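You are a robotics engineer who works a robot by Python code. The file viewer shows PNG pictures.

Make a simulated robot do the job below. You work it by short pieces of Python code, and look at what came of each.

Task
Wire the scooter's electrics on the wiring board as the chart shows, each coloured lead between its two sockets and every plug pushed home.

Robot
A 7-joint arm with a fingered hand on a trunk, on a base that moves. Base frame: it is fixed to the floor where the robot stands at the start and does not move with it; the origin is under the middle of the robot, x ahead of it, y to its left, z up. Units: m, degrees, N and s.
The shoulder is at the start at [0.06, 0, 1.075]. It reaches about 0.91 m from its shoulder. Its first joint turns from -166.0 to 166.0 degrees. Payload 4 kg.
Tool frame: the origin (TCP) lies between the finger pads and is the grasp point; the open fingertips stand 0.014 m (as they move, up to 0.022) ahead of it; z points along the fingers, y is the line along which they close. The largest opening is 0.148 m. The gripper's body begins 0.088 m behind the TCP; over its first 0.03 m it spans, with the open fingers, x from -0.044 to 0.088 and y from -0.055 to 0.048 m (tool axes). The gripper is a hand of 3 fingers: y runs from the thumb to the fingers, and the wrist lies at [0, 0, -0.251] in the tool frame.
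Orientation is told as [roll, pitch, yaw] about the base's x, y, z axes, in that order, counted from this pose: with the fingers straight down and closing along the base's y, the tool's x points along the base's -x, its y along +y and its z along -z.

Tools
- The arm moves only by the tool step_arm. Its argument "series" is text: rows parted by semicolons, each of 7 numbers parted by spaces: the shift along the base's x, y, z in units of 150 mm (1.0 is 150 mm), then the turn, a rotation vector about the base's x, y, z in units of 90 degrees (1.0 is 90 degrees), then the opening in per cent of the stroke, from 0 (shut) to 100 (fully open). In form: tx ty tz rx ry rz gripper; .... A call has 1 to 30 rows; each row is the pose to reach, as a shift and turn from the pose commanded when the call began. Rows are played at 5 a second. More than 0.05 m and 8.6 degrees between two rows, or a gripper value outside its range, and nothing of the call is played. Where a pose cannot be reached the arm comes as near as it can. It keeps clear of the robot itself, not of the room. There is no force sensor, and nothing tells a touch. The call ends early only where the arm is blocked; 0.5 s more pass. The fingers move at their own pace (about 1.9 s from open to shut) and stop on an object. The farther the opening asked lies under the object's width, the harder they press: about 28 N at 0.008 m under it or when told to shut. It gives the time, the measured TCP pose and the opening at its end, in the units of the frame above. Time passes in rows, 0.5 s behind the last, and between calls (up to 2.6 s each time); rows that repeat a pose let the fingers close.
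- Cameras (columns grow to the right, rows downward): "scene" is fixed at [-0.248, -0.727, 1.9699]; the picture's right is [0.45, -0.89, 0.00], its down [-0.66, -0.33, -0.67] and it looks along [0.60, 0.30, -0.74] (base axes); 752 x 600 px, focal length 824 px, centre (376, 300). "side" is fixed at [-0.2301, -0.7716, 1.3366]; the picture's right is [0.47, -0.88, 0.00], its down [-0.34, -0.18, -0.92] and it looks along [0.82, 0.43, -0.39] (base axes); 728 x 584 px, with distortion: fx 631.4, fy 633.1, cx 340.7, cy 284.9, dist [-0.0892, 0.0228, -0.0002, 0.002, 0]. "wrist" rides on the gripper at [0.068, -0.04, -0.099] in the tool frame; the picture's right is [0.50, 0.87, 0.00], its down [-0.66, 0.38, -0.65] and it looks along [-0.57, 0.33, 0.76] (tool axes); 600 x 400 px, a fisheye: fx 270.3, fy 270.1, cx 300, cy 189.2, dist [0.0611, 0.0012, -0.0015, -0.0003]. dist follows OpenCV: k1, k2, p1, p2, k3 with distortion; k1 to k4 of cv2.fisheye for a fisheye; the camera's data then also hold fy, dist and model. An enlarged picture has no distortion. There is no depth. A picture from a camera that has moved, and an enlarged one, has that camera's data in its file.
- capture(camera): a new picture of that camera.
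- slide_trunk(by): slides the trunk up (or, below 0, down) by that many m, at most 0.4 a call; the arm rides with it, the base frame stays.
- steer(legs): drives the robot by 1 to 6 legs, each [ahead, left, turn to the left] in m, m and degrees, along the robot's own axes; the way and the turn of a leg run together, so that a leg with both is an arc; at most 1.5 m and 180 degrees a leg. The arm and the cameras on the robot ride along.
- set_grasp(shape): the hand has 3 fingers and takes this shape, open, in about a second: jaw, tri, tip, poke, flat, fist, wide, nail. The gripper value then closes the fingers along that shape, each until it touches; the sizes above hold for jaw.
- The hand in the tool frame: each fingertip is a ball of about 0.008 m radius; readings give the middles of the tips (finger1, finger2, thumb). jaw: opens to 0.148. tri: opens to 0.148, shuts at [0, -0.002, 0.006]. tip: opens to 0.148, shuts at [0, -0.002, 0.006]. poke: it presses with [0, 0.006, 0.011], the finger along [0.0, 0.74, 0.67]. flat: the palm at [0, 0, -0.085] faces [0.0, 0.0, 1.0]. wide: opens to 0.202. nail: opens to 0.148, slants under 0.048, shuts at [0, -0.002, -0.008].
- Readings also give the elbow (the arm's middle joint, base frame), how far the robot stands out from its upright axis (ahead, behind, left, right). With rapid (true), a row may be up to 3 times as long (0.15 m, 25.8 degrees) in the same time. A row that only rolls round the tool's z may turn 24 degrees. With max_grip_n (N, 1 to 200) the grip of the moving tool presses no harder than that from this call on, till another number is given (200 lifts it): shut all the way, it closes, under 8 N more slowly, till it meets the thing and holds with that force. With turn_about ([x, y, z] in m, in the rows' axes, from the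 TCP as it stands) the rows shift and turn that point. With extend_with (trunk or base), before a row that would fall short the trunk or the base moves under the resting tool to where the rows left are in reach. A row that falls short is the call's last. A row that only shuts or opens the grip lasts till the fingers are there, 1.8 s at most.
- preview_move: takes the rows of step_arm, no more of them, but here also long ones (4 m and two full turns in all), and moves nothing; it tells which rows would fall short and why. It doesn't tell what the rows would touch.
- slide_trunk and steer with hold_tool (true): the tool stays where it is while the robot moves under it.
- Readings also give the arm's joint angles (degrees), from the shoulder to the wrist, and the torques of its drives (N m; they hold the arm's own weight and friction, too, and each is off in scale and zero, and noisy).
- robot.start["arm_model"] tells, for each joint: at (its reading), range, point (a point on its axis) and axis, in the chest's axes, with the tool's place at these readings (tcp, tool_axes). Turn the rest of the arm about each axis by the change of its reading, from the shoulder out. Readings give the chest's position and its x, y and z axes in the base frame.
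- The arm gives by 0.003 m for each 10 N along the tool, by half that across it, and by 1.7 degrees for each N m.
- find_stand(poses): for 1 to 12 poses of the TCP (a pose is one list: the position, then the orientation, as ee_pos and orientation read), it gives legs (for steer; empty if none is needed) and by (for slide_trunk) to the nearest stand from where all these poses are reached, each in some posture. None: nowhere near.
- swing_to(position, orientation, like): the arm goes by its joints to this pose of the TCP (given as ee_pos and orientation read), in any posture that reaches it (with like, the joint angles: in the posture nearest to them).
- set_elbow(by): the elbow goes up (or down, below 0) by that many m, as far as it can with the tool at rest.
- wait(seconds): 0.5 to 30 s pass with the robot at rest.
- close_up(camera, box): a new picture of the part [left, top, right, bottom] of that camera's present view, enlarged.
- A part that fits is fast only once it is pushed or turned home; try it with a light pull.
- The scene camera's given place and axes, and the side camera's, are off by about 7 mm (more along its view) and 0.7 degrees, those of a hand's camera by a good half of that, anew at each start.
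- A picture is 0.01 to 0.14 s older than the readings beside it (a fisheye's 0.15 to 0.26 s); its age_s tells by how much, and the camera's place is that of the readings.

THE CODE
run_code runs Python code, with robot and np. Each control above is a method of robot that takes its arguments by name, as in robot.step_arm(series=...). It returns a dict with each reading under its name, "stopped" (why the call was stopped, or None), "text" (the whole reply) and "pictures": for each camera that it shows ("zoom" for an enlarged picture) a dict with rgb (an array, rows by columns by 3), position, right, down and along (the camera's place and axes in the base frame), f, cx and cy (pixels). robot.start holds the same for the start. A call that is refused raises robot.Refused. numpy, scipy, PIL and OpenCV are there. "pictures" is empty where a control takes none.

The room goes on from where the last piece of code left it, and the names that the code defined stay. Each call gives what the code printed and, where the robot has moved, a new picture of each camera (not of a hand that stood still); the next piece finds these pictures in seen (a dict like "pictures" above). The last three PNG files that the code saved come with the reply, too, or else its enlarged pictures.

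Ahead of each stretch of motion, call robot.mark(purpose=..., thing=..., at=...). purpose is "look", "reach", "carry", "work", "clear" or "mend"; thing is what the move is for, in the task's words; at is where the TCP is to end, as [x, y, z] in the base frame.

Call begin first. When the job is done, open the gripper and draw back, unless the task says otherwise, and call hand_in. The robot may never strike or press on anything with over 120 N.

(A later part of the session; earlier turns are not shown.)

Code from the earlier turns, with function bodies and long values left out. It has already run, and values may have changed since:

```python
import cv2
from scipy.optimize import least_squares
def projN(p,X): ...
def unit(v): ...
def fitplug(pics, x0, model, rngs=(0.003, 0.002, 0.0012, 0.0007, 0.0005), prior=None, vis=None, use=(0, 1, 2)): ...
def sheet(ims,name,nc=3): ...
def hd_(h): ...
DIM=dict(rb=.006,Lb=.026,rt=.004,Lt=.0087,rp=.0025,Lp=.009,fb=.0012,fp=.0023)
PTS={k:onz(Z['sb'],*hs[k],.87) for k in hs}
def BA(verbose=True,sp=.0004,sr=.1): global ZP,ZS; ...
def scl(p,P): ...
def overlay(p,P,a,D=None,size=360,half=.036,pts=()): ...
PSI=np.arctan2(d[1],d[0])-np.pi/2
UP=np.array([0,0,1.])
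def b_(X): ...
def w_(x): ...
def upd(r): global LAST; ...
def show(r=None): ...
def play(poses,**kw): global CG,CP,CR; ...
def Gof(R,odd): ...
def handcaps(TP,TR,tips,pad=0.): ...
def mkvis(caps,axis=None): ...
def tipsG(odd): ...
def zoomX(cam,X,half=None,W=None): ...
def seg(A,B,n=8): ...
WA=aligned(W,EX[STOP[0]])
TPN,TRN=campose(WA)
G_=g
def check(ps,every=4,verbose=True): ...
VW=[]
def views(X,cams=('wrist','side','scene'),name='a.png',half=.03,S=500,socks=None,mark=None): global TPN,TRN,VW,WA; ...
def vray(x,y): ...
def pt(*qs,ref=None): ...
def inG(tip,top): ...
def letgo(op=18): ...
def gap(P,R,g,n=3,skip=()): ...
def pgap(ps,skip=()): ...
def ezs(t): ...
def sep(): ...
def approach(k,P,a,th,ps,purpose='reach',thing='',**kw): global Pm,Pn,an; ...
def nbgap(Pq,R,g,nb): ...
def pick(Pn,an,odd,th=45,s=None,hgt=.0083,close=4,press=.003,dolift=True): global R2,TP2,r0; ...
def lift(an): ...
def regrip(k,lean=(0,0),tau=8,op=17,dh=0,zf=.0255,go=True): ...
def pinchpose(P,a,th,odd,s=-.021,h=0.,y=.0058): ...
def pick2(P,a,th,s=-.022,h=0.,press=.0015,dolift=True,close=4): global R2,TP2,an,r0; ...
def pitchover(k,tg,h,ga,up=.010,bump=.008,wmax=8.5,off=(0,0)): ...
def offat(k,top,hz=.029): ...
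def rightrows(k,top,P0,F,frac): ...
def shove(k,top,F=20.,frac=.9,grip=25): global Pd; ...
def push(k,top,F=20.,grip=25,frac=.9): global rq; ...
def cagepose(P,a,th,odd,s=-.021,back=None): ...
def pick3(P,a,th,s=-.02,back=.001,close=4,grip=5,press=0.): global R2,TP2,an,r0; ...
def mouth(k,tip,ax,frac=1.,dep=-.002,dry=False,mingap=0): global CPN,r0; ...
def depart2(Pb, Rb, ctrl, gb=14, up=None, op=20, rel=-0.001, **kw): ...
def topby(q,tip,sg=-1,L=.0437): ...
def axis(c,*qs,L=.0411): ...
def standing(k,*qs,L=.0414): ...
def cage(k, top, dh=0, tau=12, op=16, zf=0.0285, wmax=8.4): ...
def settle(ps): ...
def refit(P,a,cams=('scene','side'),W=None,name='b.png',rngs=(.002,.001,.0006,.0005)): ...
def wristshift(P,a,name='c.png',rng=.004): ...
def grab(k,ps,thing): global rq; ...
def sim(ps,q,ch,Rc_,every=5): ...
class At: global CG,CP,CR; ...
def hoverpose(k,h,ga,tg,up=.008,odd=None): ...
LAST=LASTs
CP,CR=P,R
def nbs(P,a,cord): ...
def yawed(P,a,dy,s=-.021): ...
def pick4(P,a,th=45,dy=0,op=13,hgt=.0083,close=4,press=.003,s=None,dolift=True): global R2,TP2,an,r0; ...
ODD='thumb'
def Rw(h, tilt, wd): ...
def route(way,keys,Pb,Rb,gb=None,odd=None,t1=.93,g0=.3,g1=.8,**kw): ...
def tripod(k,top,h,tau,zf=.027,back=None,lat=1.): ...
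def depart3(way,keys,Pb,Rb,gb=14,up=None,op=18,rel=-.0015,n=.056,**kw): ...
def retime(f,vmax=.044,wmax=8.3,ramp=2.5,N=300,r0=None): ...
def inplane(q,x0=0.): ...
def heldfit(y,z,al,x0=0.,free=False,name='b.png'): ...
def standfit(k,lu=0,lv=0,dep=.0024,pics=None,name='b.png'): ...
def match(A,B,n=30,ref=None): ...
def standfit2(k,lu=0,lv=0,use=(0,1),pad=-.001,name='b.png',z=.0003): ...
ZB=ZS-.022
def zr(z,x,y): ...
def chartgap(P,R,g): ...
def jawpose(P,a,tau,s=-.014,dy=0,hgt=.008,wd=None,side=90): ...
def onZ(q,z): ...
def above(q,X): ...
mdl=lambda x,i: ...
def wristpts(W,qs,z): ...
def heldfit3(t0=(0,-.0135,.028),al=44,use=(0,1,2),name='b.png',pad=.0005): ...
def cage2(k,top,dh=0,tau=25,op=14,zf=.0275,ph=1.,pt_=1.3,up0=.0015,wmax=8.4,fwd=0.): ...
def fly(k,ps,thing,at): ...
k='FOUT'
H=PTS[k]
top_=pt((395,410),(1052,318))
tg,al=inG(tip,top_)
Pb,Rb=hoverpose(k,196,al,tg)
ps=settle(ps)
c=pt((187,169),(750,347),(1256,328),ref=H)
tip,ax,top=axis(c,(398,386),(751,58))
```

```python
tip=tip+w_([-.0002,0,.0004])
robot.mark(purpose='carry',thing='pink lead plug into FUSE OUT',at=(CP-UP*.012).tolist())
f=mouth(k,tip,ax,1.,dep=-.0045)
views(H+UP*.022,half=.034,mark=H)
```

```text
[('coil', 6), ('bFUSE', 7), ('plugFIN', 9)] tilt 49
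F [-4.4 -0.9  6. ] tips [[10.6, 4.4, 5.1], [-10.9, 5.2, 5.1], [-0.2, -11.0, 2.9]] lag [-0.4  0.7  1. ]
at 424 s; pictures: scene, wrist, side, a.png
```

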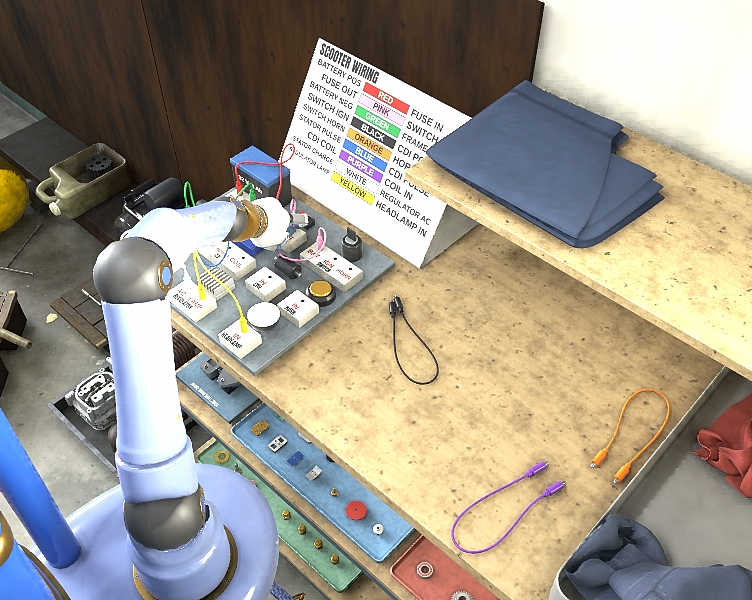

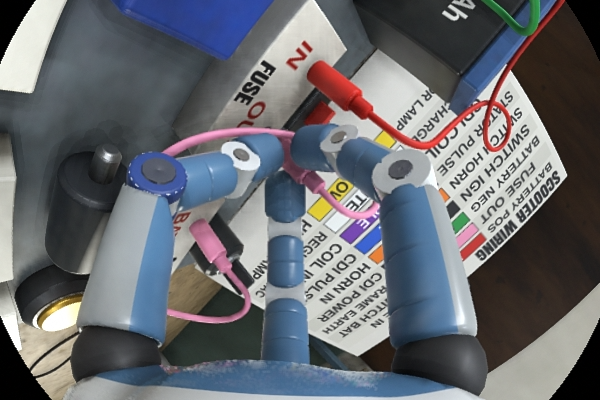

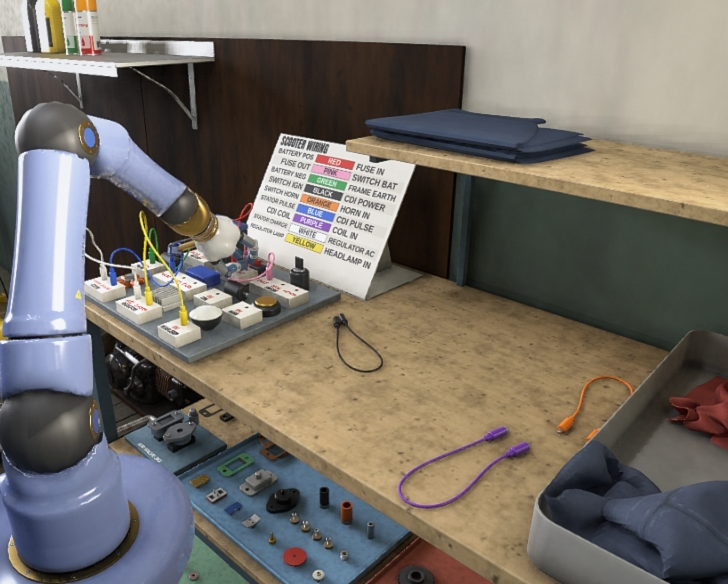

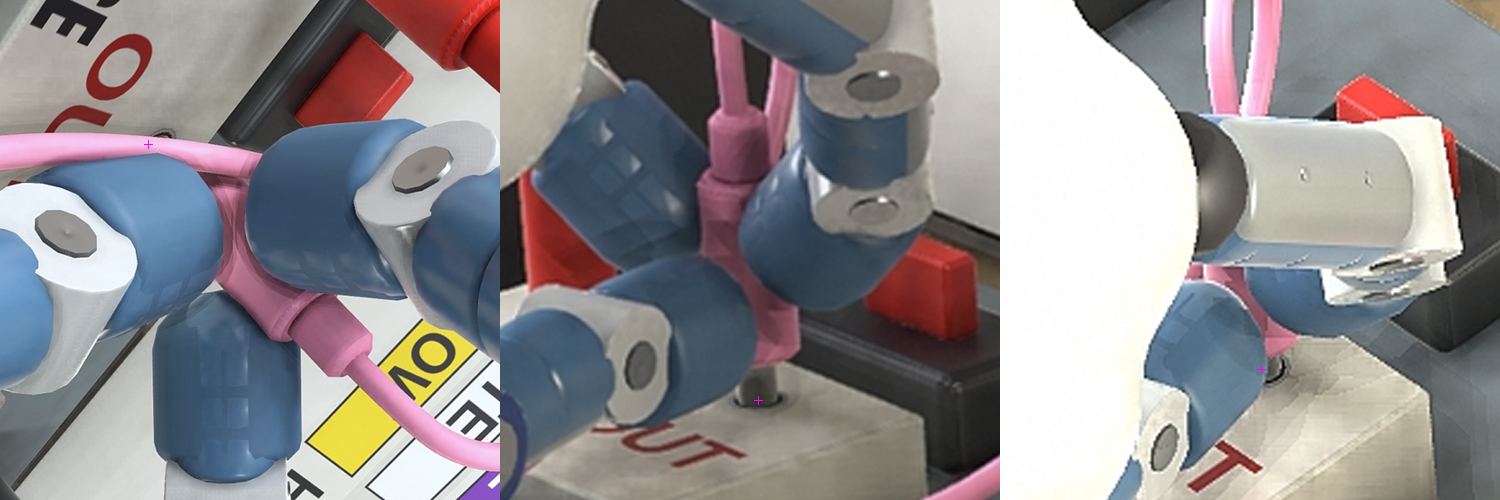

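```python
def views2(X,half=.06,S=600,name='b.png',wh=130,cams=('wrist','side','scene'),mark=None):
    global VW
    ims=[]; VW=[]
    for c in cams:
        p=zoomX(c,X,half=wh if c=='wrist' else None,W=WA); sc=scl(p,X); q=projN(p,X)[0]; h=half*sc; kk=S/(2*h)
        M=np.array([[kk,0,-(q[0]-h)*kk+.5*kk-.5],[0,kk,-(q[1]-h)*kk+.5*kk-.5]]); im=cv2.warpAffine(p['rgb'],M,(S,S),flags=cv2.INTER_CUBIC)
        if mark is not None: cv2.drawMarker(im,tuple(np.round((projN(p,mark)[0]-(q-h))*kk-.5).astype(int)),(255,0,255),cv2.MARKER_CROSS,8,1)
        ims.append(im); VW.append((p,q-h,kk,S))
    sheet(ims,name,len(ims))
top=standing(k,(360,362),(735,108))
views2(H+UP*.035,half=.06,mark=H)
```

```text
top [-0.6  0.4 42.8] lean [-0.8  0.5] res 1.5
at 424 s; pictures: b.png
```

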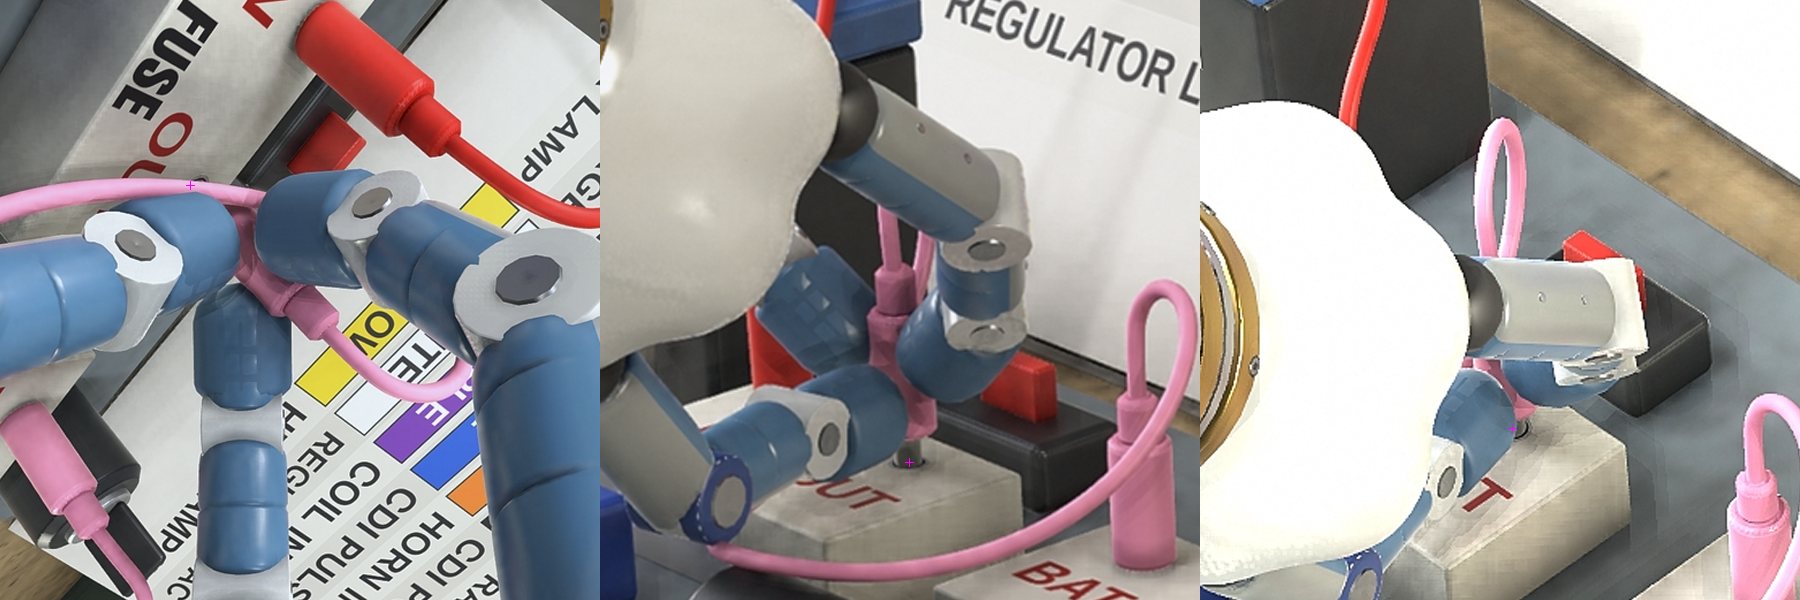

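```python
Cc=match([(365,368),(400,392),(435,396),(465,372)],[(1487,255),(1484,190),(1490,140),(1503,122),(1516,145),(1518,200),(1508,255)])
for z in (.005,.010,.015,.02,.025): print(z,[np.round(b_(onZ(q,ZS+z)-H)*1000,1) for q in ((255,200),(150,184),(50,193))])
o,d=vray(923,260); print([np.round(b_(o+d*t-H)*1000,1) for t in np.linalg.norm(H+UP*.045-o)+np.array([.01,.02,.03])])
o,d=vray(715,552); print([np.round(b_(o+d*t-H)*1000,1) for t in np.linalg.norm(H-o)+np.array([-.06,-.05,-.04,-.03])])
```

```text
[365. 368.] [1514.  225.] [ 4.3 -1.3 53.2] 0.0
[400. 392.] [1517.  185.] [ 7.1 -0.3 61.2] 0.0
[435. 396.] [1488.  159.] [ 4.4  4.9 66.5] 0.0
[465. 372.] [1503.  122.] [13.8 10.4 67. ] 0.0
0.005 [array([19.1,  3.5,  5. ]), array([-20.6,   0.8,   5. ]), array([-41.5,  -5. ,   5. ])]
0.01 [array([ 8.2,  6. , 10. ]), array([-28.4,   3.5,  10. ]), array([-47.7,  -1.8,  10. ])]
0.015 [array([-2.7,  8.4, 15. ]), array([-36.2,   6.2,  15. ]), array([-53.8,   1.3,  15. ])]
0.02 [array([-13.7,  10.9,  20. ]), array([-44. ,   8.9,  20. ]), array([-60. ,   4.5,  20. ])]
0.025 [array([-24.6,  13.4,  25. ]), array([-51.8,  11.6,  25. ]), array([-66.1,   7.6,  25. ])]
[array([ 9.4,  3.9, 40. ]), array([15.2, 11.4, 36.7]), array([20.9, 18.8, 33.3])]
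[array([-67.7, -26.3,   7.8]), array([-62.3, -18.7,   4.1]), array([-56.9, -11.2,   0.3]), array([-51.5,  -3.7,  -3.4])]
at 424 s; pictures: none, as the robot has not moved
```

```python
robot.mark(purpose='work',thing='regrip pink plug in FUSE OUT for the push',at=CP.tolist())
letgo(12)
views(H+UP*.028,half=.042,mark=H)
```

```text
open 0.0173 [[14.9, 8.7, 6.3], [-15.2, 9.1, 5.8], [-0.1, -16.6, 5.4]]
at 425 s; pictures: scene, wrist, side, a.png
```

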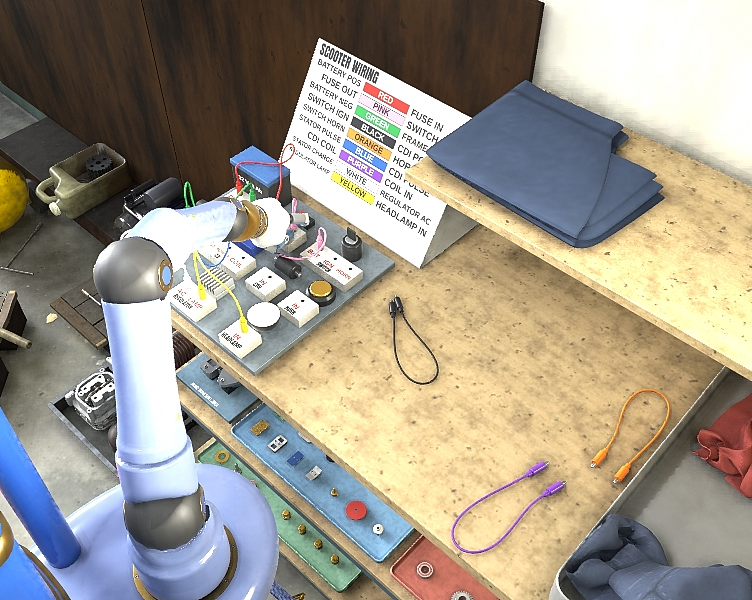

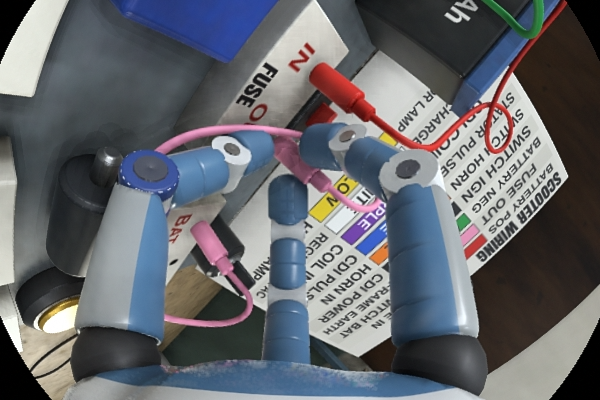

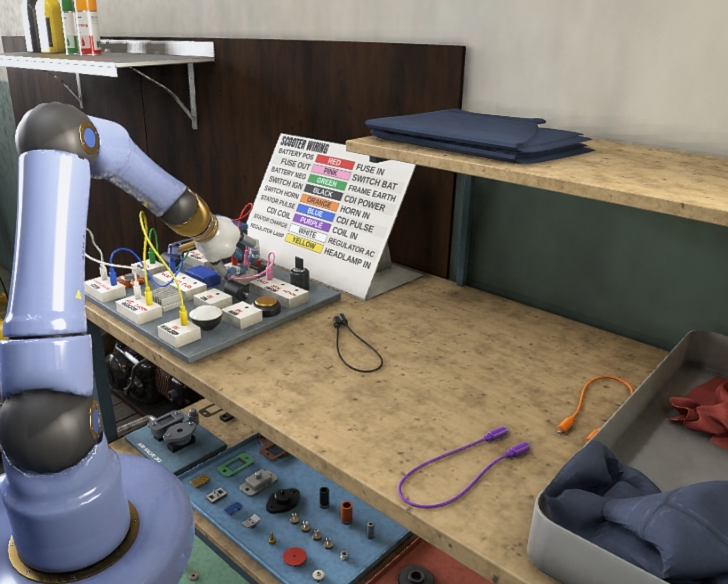

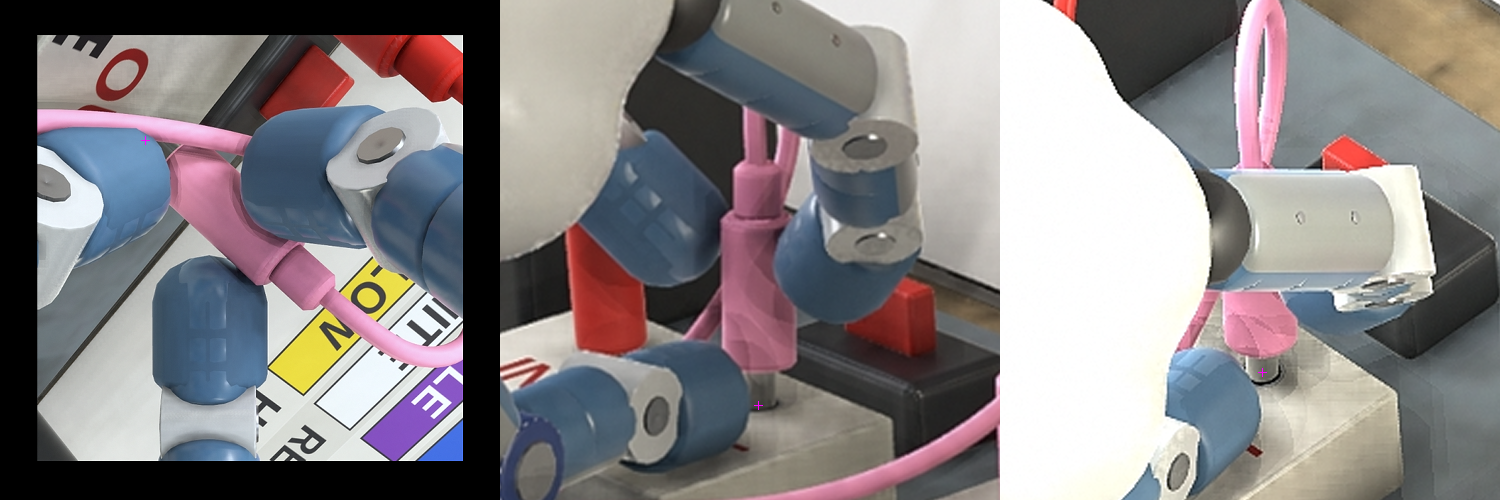

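```python
top=standing(k,(323,295),(757,165))
for q in ((245,145),(150,124)): print([np.round(b_(onZ(q,ZS+z)-H)*1000,1) for z in (.01,.015,.02)])
match([(245,145),(200,133)],[(722,290),(705,320),(688,340)])
cp=[top]+[H+w_(np.array(x)/1000) for x in ((4,1.5,55),(8,6,66),(16,12,67),(21,16,55),(18,14,37),(8,12,22),(-3,10,15),(-30,5,10),(-55,-8,3))]
Cs=np.vstack([seg(cp[i],cp[i+1]) for i in range(len(cp)-1)]); print('now',nbgap(CP,CR,12,[(Cs,.0018)]))
for dh,tau in ((20,25),(35,25),(50,25),(35,18)):
    print(dh,tau); ps=cage2(k,top,dh,tau); print('cord',[nbgap(*p,[(Cs,.0018)])[0][0] for p in ps],gap(ps[-1][0]-UP*.007,ps[-1][1],6))
```

```text
top [ 4.4  2.5 41.3] lean [6.1 3.4] res 0.2
[array([12.2,  9.6, 10. ]), array([ 0.5, 11.9, 15. ]), array([-11.1,  14.2,  20. ])]
[array([-19.9,   8.3,  10. ]), array([-28.7,  10.7,  15. ]), array([-37.5,  13.1,  20. ])]
[245. 145.] [714. 304.] [ 0.9 11.9 14.8] 0.0
[200. 133.] [688. 340.] [-6.7  9.6 10.9] 0.1
now ([0.1], 40.4)
20 25
to plug [[1.0, 3.8, 5.7], [1.3, 2.9, 4.9], [1.8, 2.0, 4.1], [2.5, 1.7, 3.5], [3.2, 2.3, 3.1], [3.7, 3.2, 2.7], [4.0, 4.0, 2.4]]
least gap ('plugFIN', -2) at row 6 of 7 [2, 3, 4, 2, 1, -1, -2]
cord [0.4, 2.2, 3.4, 4.3, 3.6, 3.2, 2.9] [('plugFIN', -4), ('bFUSE', 8), ('fusered', 27)]
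35 25
to plug [[1.0, 3.8, 5.7], [1.5, 2.9, 5.0], [2.0, 1.9, 4.4], [2.7, 1.1, 3.8], [3.3, 1.0, 3.4], [3.7, 1.5, 3.0], [4.0, 2.3, 2.7], [4.1, 3.3, 2.5], [4.0, 4.0, 2.4]]
least gap ('coil', 2) at row 0 of 9 [2, 2, 4, 5, 4, 4, 3, 3, 3]
cord [0.4, 2.3, 3.7, 4.6, 5.7, 5.7, 5.6, 5.5, 5.4] [('plugFIN', 2), ('bFUSE', 8), ('fusered', 25)]
50 25
to plug [[1.0, 3.8, 5.7], [1.6, 2.8, 5.1], [2.4, 1.6, 4.5], [3.2, 0.6, 3.9], [3.8, 0.2, 3.3], [4.3, 0.5, 2.9], [4.5, 1.3, 2.6], [4.5, 2.3, 2.4], [4.3, 3.3, 2.4], [4.0, 4.0, 2.4]]
least gap ('coil', 2) at row 0 of 10 [2, 2, 3, 5, 6, 7, 7, 8, 8, 9]
cord [0.4, 2.5, 4.0, 5.1, 6.5, 7.0, 6.6, 4.8, 3.6, 2.9] [('bFUSE', 8), ('plugFIN', 9), ('plugSBAT', 14)]
35 18
to plug [[1.0, 3.8, 5.7], [1.5, 2.9, 5.1], [2.1, 1.8, 4.6], [2.8, 1.1, 4.2], [3.4, 1.0, 3.9], [3.9, 1.5, 3.7], [4.2, 2.5, 3.5], [4.3, 3.5, 3.4], [4.2, 4.2, 3.3]]
least gap ('plugFIN', 1) at row 7 of 9 [2, 3, 4, 4, 4, 3, 2, 1, 1]
cord [0.4, 2.3, 3.6, 4.7, 5.4, 5.2, 5.0, 4.9, 4.7] [('plugFIN', 0), ('bFUSE', 9), ('fusered', 24)]
at 425 s; pictures: none, as the robot has not moved
```

```python
ps=settle(cage2(k,top,42,22,fwd=.001)); check(ps,30)
r=play(ps); rq=LAST; print(tipsG(ODD))
views(H+UP*.024,half=.036,mark=H)
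P_,a_,top=standfit2(k,6,3,use=(0,1),pad=.0005,z=.0003)
G=Gof(TRN,ODD); o=G.T@(P_-TPN); d=G.T@a_; print('axis at tip level',np.round((o+d*(.0055-o[2])/d[2])*1000,1))
```

```text
to plug [[1.0, 3.8, 5.7], [1.5, 2.9, 5.1], [2.2, 1.7, 4.4], [3.0, 0.8, 3.9], [3.7, 0.5, 3.3], [4.2, 0.8, 2.9], [4.6, 1.7, 2.5], [4.7, 2.8, 2.2], [4.7, 3.8, 2.0], [4.6, 4.6, 1.9]]
least gap ('coil', 2) at row 0 of 10 [2, 2, 4, 5, 5, 5, 4, 4, 4, 4]
   10 [-11  50  39  49 -21  74 -19] [0.741 0.171 0.89 ] 0.134
rows 11 ik err 0.0002 shelf gap 0.134 joint margin 41 lowest [39, 39, 40, 41, 43, 44, 46, 48, 49, 50, 50]
[[16.2, 8.9, 6.6], [-15.2, 9.1, 5.8], [0.2, -17.8, 5.3]]
lean [-0.3  3. ] ball centre [-0.9 -0.9  1.9] 0.12 48
tip in hand [  0.1 -12.3  30.8] alpha 18.3 beta -5.0 len 43.7
tips along/off [(np.float64(21.9), np.float64(18.4)), (np.float64(20.0), np.float64(21.8)), (np.float64(13.4), np.float64(13.4))]
axis at tip level [ 2.4 -3.9  5.5]
at 428 s; pictures: scene, wrist, side, a.png, b.png
```

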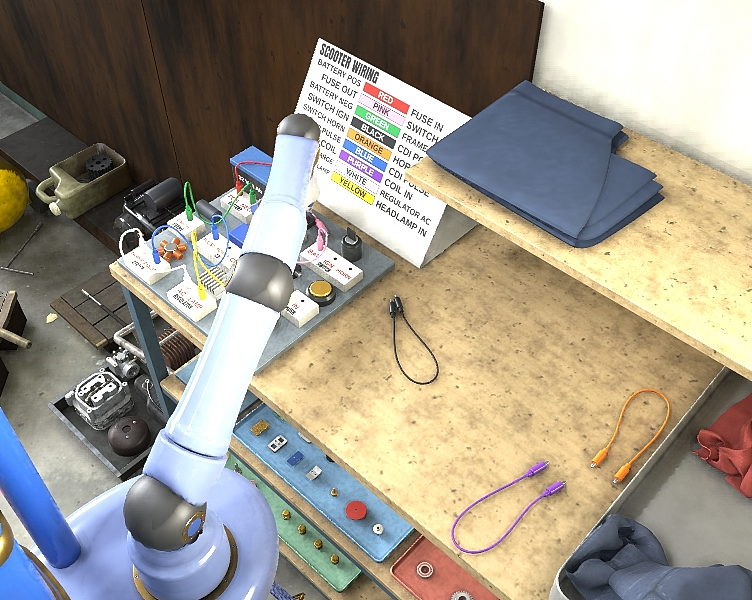

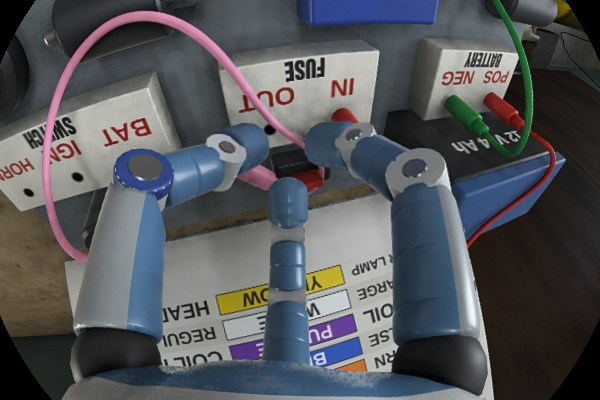

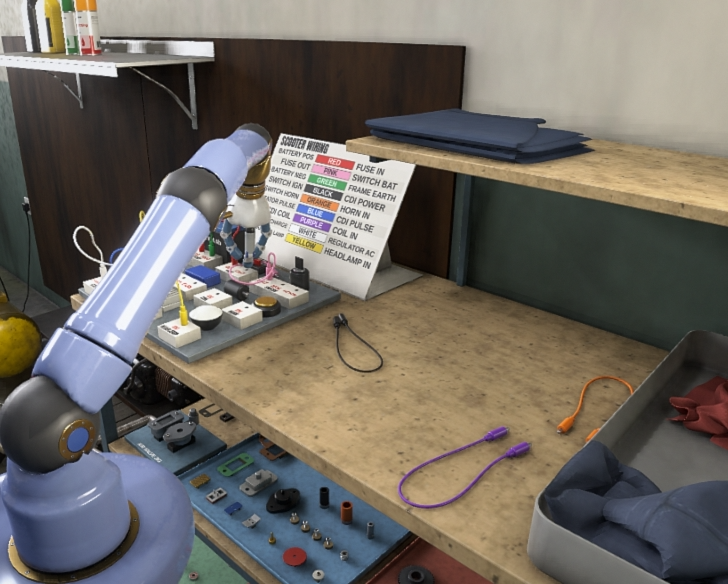

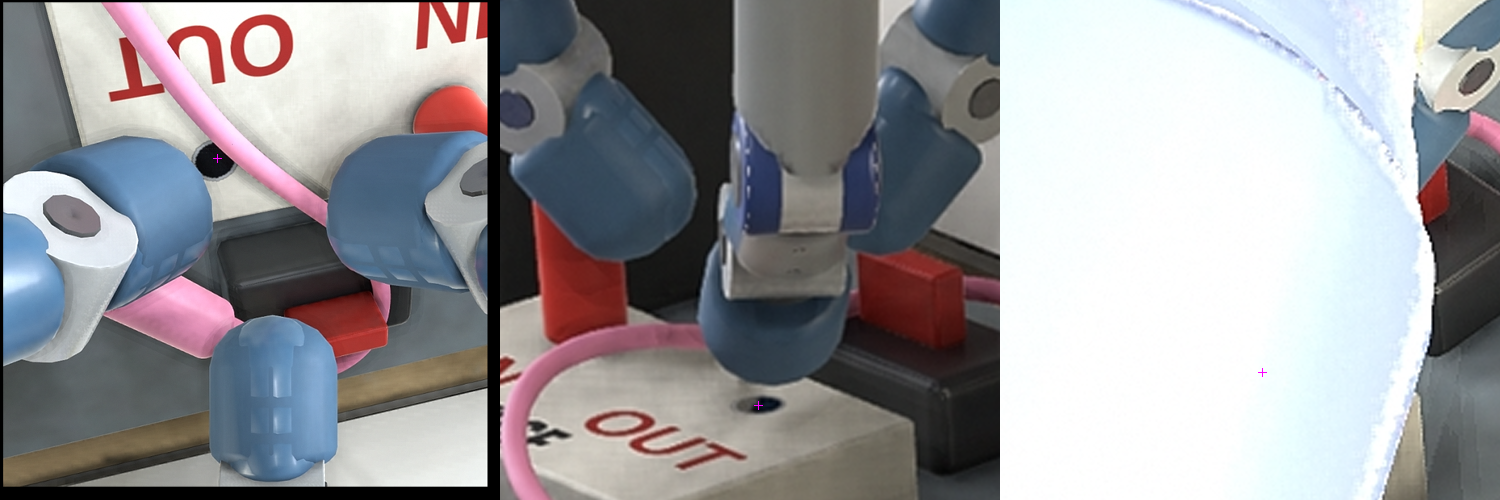

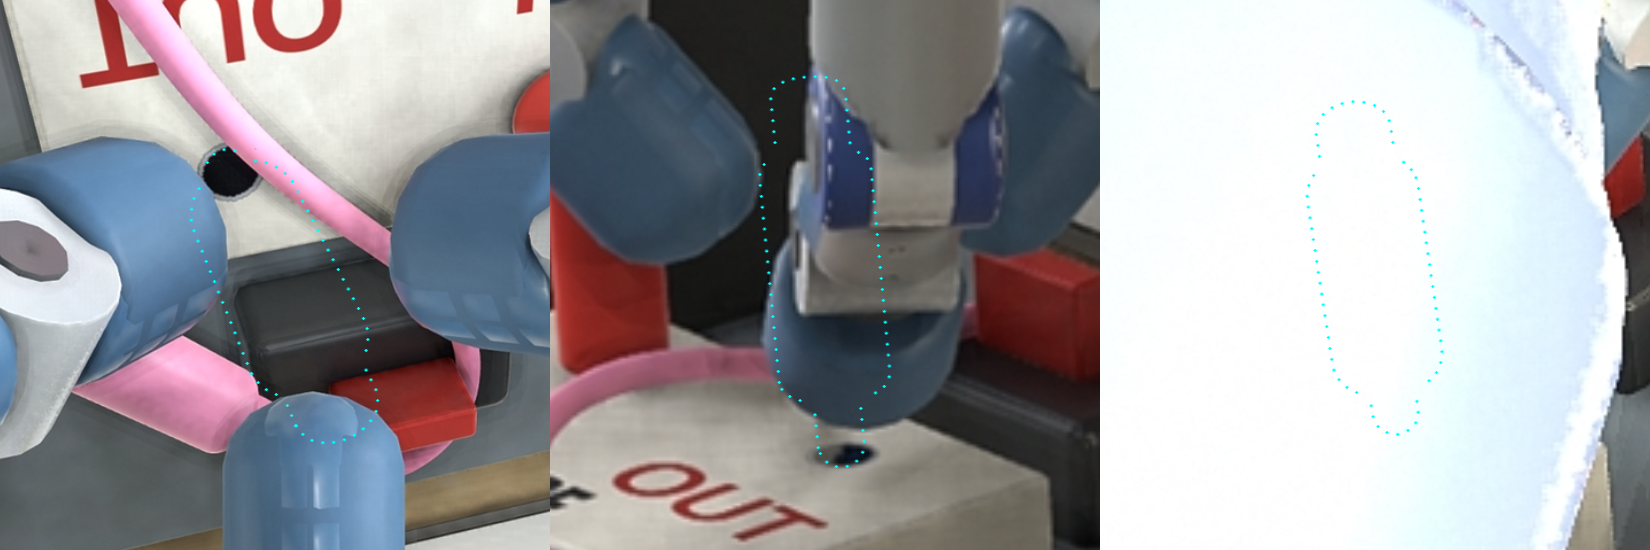

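```python
import types
print([n for n,v in G_.items() if isinstance(v,types.FunctionType)])
views2(w_([.785,.165,ZB+.008]),half=.055,S=700,cams=('wrist','side'),wh=100)
```

```text
['save', 'zoom', 'least_squares', 'axes', 'ray', 'proj', 'tri', 'onz', 'holes', 'big', 'Rtool', 'zoom_at', 'blob', 'map_coordinates', 'gaussian_filter', 'projN', 'unit', 'parts', 'hulls', 'sd', 'samples', 'feat', 'edges', 'fitplug', 'overlay', 'sheet', 'hd_', 'unover', 'mdl', 'score', 'search', 'strip', 'corr', 'BA', 'cap', 'toolR_from', 'zoomX', 'scl', 'fitlying', 'fk', 'b_', 'w_', 't3', 'topview', 'Rh', 'eul', 'ik', 'slerp', 'follow', 'upd', 'show', 'inview', 'wrist_obs', 'rows_for', 'ease', 'curve', 'ease2', 'bez', 'play', 'Gof', 'predict', 'toolpose', 'infinger', 'handcaps', 'raysN', 'mkvis', 'fkw', 'meas', 'sync', 'pickpose', 'campose', 'plugG', 'locate', 'tiprz', 'resd', 'tograsp', 'drawtips', 'tipsG', 'axG', 'colvis', 'fingermask', 'inhand', 'cord', 'wallpose', 'guess', 'fit3', 'un', 'Gfor', 'RofG', 'graspose', 'links', 'pathik', 'ins', 'tipG', 'aligned', 'movetip', 'look', 'gravfit', 'force', 'closeups', 'boardcheck', 'insock', 'seg', 'clearance', 'findplug', 'split', 'join', 'azim', 'unwrap', 'turner', 'sm', 'lowest', 'pickpose2', 'T', 'lying_wrist', 'carry_path', 'sil', 'scoreN', 'widefit', 'look2', 'rot_to', 'views', 'upright', 'stand', 'pk', 'inspose', 'uppose', 'chestat', 'seedq', 'shelfgap', 'test', 'check', 'go_path', 'ez_out', 'pick', 'carry', 'trail', 'fromtop', 'flat', 'near', 'vray', 'pt', 'mouth', 'clr', 'ezm', 'inG', 'rollup', 'ontop', 'letgo', 'push', 'tug', 'frompix', 'boxd', 'handpts', 'gap', 'pgap', 'tripose', 'leave', 'depart', 'plugclr', 'shove', 'more', 'spl', 'ezs', 'carry2', 'sep', 'approach', 'nbgap', 'lift', 'carry3', 'regrip', 'pinchpose', 'pick2', 'pitchover',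 'offat', 'rightrows', 'cagepose', 'pick3', 'depart2', 'topby', 'axis', 'standing', 'cage', 'settle', 'fly', 'refit', 'wristshift', 'grab', 'sim', 'retime', 'route', 'hoverpose', 'nbs', 'yawed', 'pick4', 'Rw', 'tripod', 'depart3', 'inplane', 'heldfit', 'standfit', 'match', 'vis', 'standfit2', 'zr', 'chartgap', 'jawpose', 'onZ', 'above', 'wristpts', 'heldfit3', 'cage2', 'views2']
at 428 s; pictures: b.png
```

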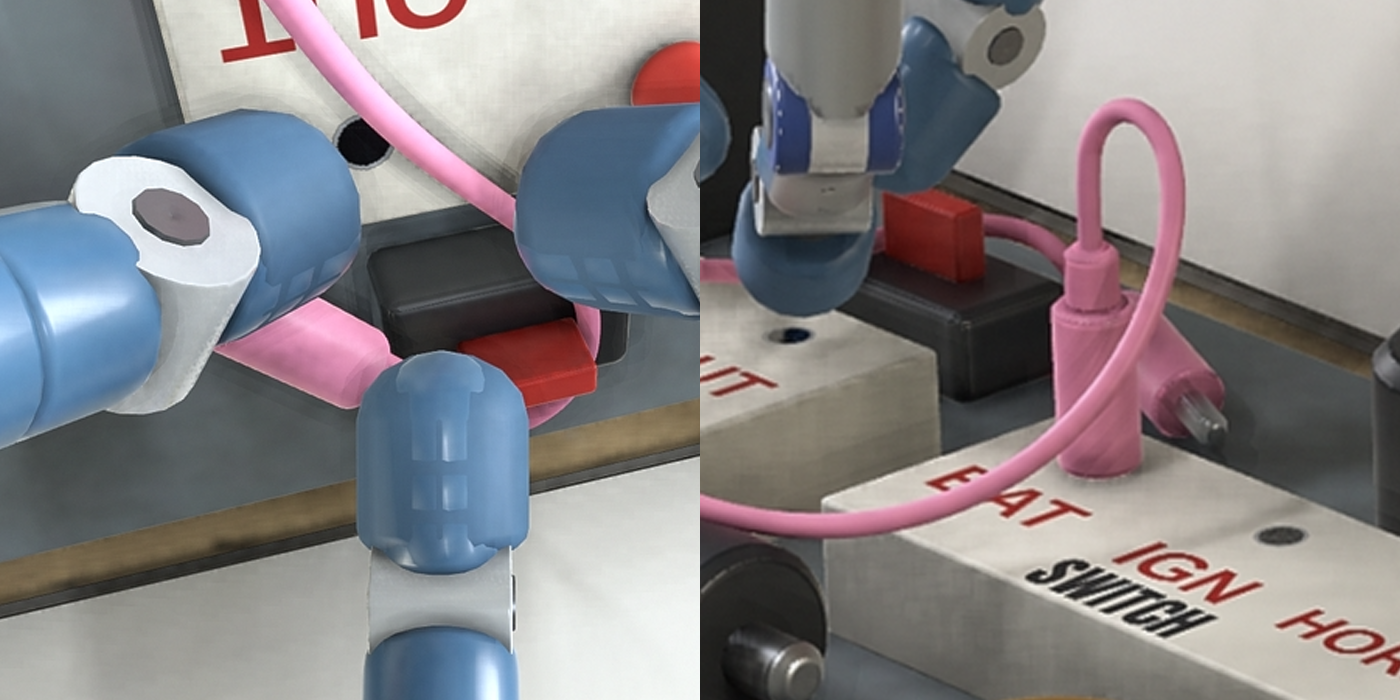

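```python
tipq=(1212,428); o,d=vray(*tipq)
pics=[v[0] for v in VW]; vis=mkvis(handcaps(TPN,TRN,LAST['fingertips'],.001)+[(PTS['SBAT'],PTS['SBAT']+UP*.035,.0075),(PTS['SBAT'],PTS['SBAT']+UP*.035,.0075)])
Ra_=onZ((365,370),ZB+.0075); Pt=onZ(tipq,ZB+.005); print(b_(Ra_),b_(Pt),np.linalg.norm(Ra_-Pt))
a0=unit(Pt-Ra_); P0_=Ra_+a0*.026
mdl=lambda x,i:(x[:3],hd_(x[3])*np.cos(x[4])+UP*np.sin(x[4]),DIM)
x,m,n,E=fitplug(pics,np.r_[P0_,np.arctan2(a0[1],a0[0]),np.arcsin(a0[2])],mdl,rngs=(.002,.001,.0005),vis=vis); P_,a_,_=mdl(x,0)
print(b_(P_),np.degrees(x[3]-PSI),np.degrees(x[4]),m,n)
sheet([overlay(p,P_,a_,size=600,half=.035) for p in pics],'a.png',2)
```

```text
[0.7905 0.1669 0.843 ] [0.786  0.1278 0.8405] 0.039430889144990384
[0.792  0.145  0.8375] -91.48539948028136 -5.448195554659366 0.23234129685478508 31
at 428 s; pictures: a.png
```

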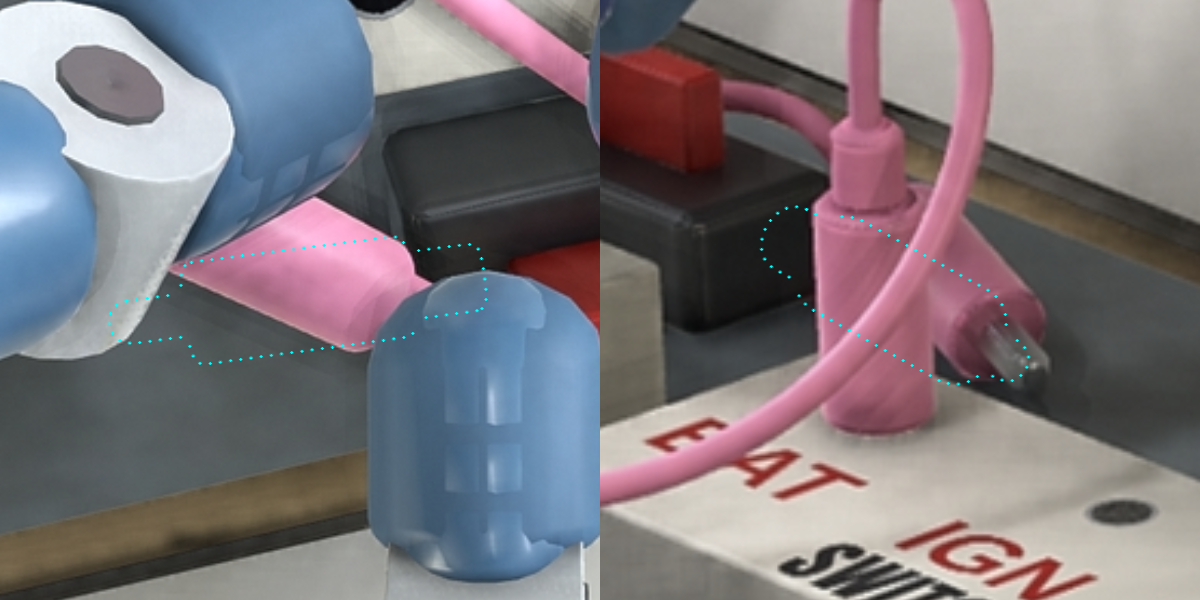

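```python
rF=vray(1186,402); rT=vray(1210,428); rR=vray(368,367); rM=vray(262,322)
def res(x):
    P=x[:3]; a=hd_(x[3])*np.cos(x[4])+UP*np.sin(x[4]); cr=lambda X,r:np.cross(X-r[0],r[1])
    n=np.cross(rM[1],a); return np.r_[cr(P,rF),cr(P+a*.0065,rT),cr(P-a*.026,rR),(P-rM[0])@unit(n),.3*(min(P[2]-.006*np.cos(x[4]),P[2]+a[2]*.0065-.0025)-ZB)]
s=least_squares(res,np.r_[w_([.785,.135,.8415]),np.radians(-125)+PSI,-.2],x_scale=[.001]*3+[.05]*2); x=s.x
print(b_(x[:3]),np.degrees(x[3]-PSI),np.degrees(x[4]),np.round(s.fun*1000,1))
x,m,n,E=fitplug(pics,x,mdl,rngs=(.001,.0007,.0005),vis=vis); P_,a_,_=mdl(x,0)
print(b_(P_),np.degrees(x[3]-PSI),np.degrees(x[4]),m,n)
sheet([overlay(p,P_,a_,size=600,half=.035) for p in pics],'a.png',2)
```

```text
[0.789  0.1406 0.8384] -81.02052578566091 -10.504277911421628 [ 0.3 -1.9 -2.  -0.2 -0.3 -0.8  0.1 -3.6  0.8 -6.8 -0.9]
[0.788  0.1397 0.8393] -84.16977388964308 -7.4940815631466355 0.15516686021046394 48
at 428 s; pictures: a.png
```

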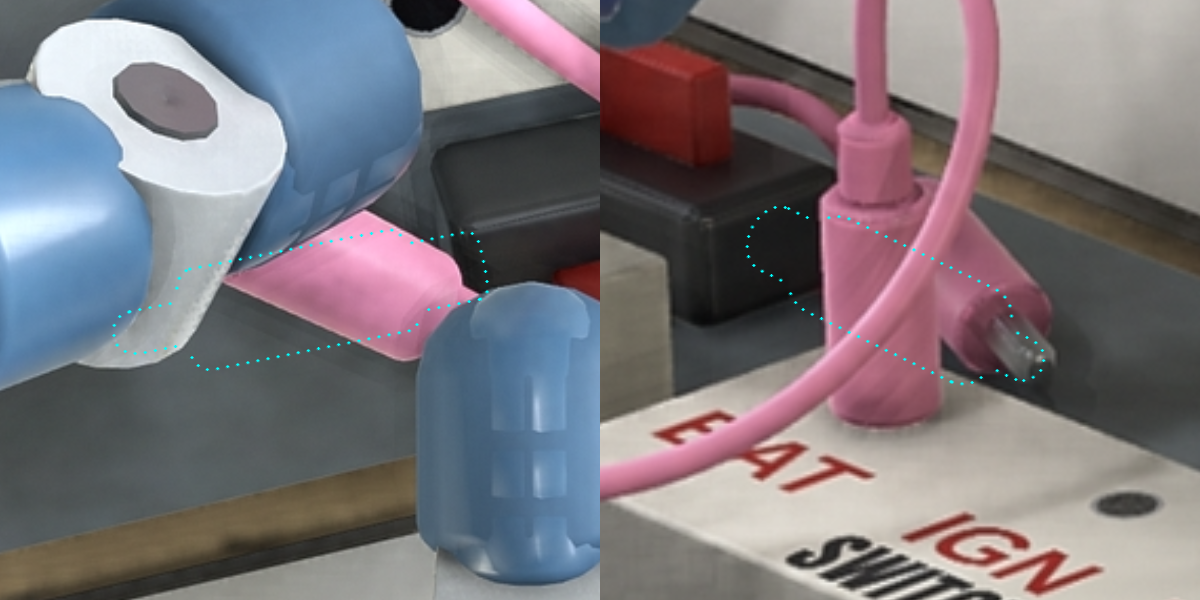

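```python
def res(x):
    P=x[:3]; a=hd_(x[3])*np.cos(x[4])+UP*np.sin(x[4]); cr=lambda X,r:np.cross(X-r[0],r[1])
    n=np.cross(rM[1],a); return np.r_[cr(P,rF),cr(P+a*.0065,rT),cr(P-a*.026,rR),(P-rM[0])@unit(n)]
for h0,p0 in ((-110,-.5),(-130,-.2),(-90,-.8)):
    s=least_squares(res,np.r_[w_([.775,.125,.845]),np.radians(h0)+PSI,p0],x_scale=[.001]*3+[.05]*2); x=s.x
    print(b_(x[:3]),np.degrees(x[3]-PSI),np.degrees(x[4]),np.round(s.fun*1000,1))
P_,a_,_=mdl(x,0)
sheet([overlay(p,P_,a_,size=600,half=.035) for p in pics],'a.png',2)
print(b_(pics[0]['position']),b_(pics[1]['position']))
```

```text
[0.7893 0.1408 0.8381] -81.22019457878466 -10.489823798203712 [ 0.4 -2.  -1.9 -0.1 -0.5 -0.8  0.  -3.5  0.7 -6.8]
[0.7893 0.1408 0.8381] -81.21887181416123 -10.491048687516933 [ 0.4 -2.  -1.9 -0.1 -0.5 -0.8  0.  -3.5  0.7 -6.8]
[0.7893 0.1408 0.8381] -81.22005231228202 -10.490050227319573 [ 0.4 -2.  -1.9 -0.1 -0.5 -0.8  0.  -3.5  0.7 -6.8]
[0.6575 0.1554 0.9771] [-0.0153 -0.811   1.3405]
at 428 s; pictures: a.png
```

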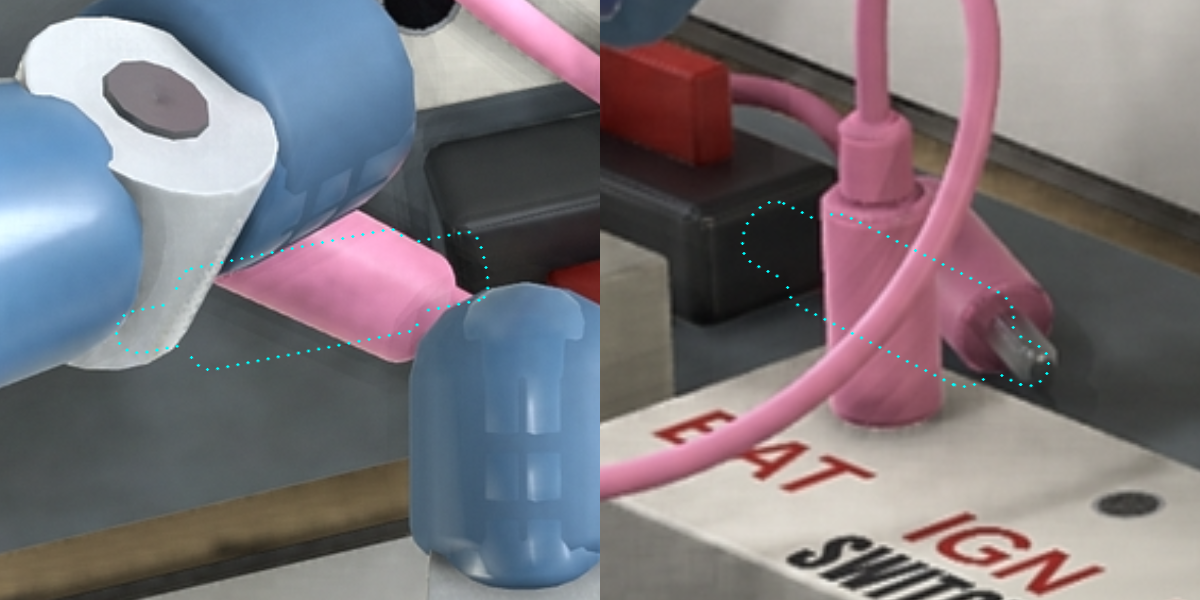

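```python
r=upd(robot.wait(seconds=.5))
views(w_([.785,.15,ZB+.008]),half=.04,name='a.png')
views2(w_([.785,.16,ZB+.008]),half=.055,S=700,cams=('wrist','side'),wh=100)
```

```text
at 429 s; pictures: scene, wrist, side, a.png, b.png
```

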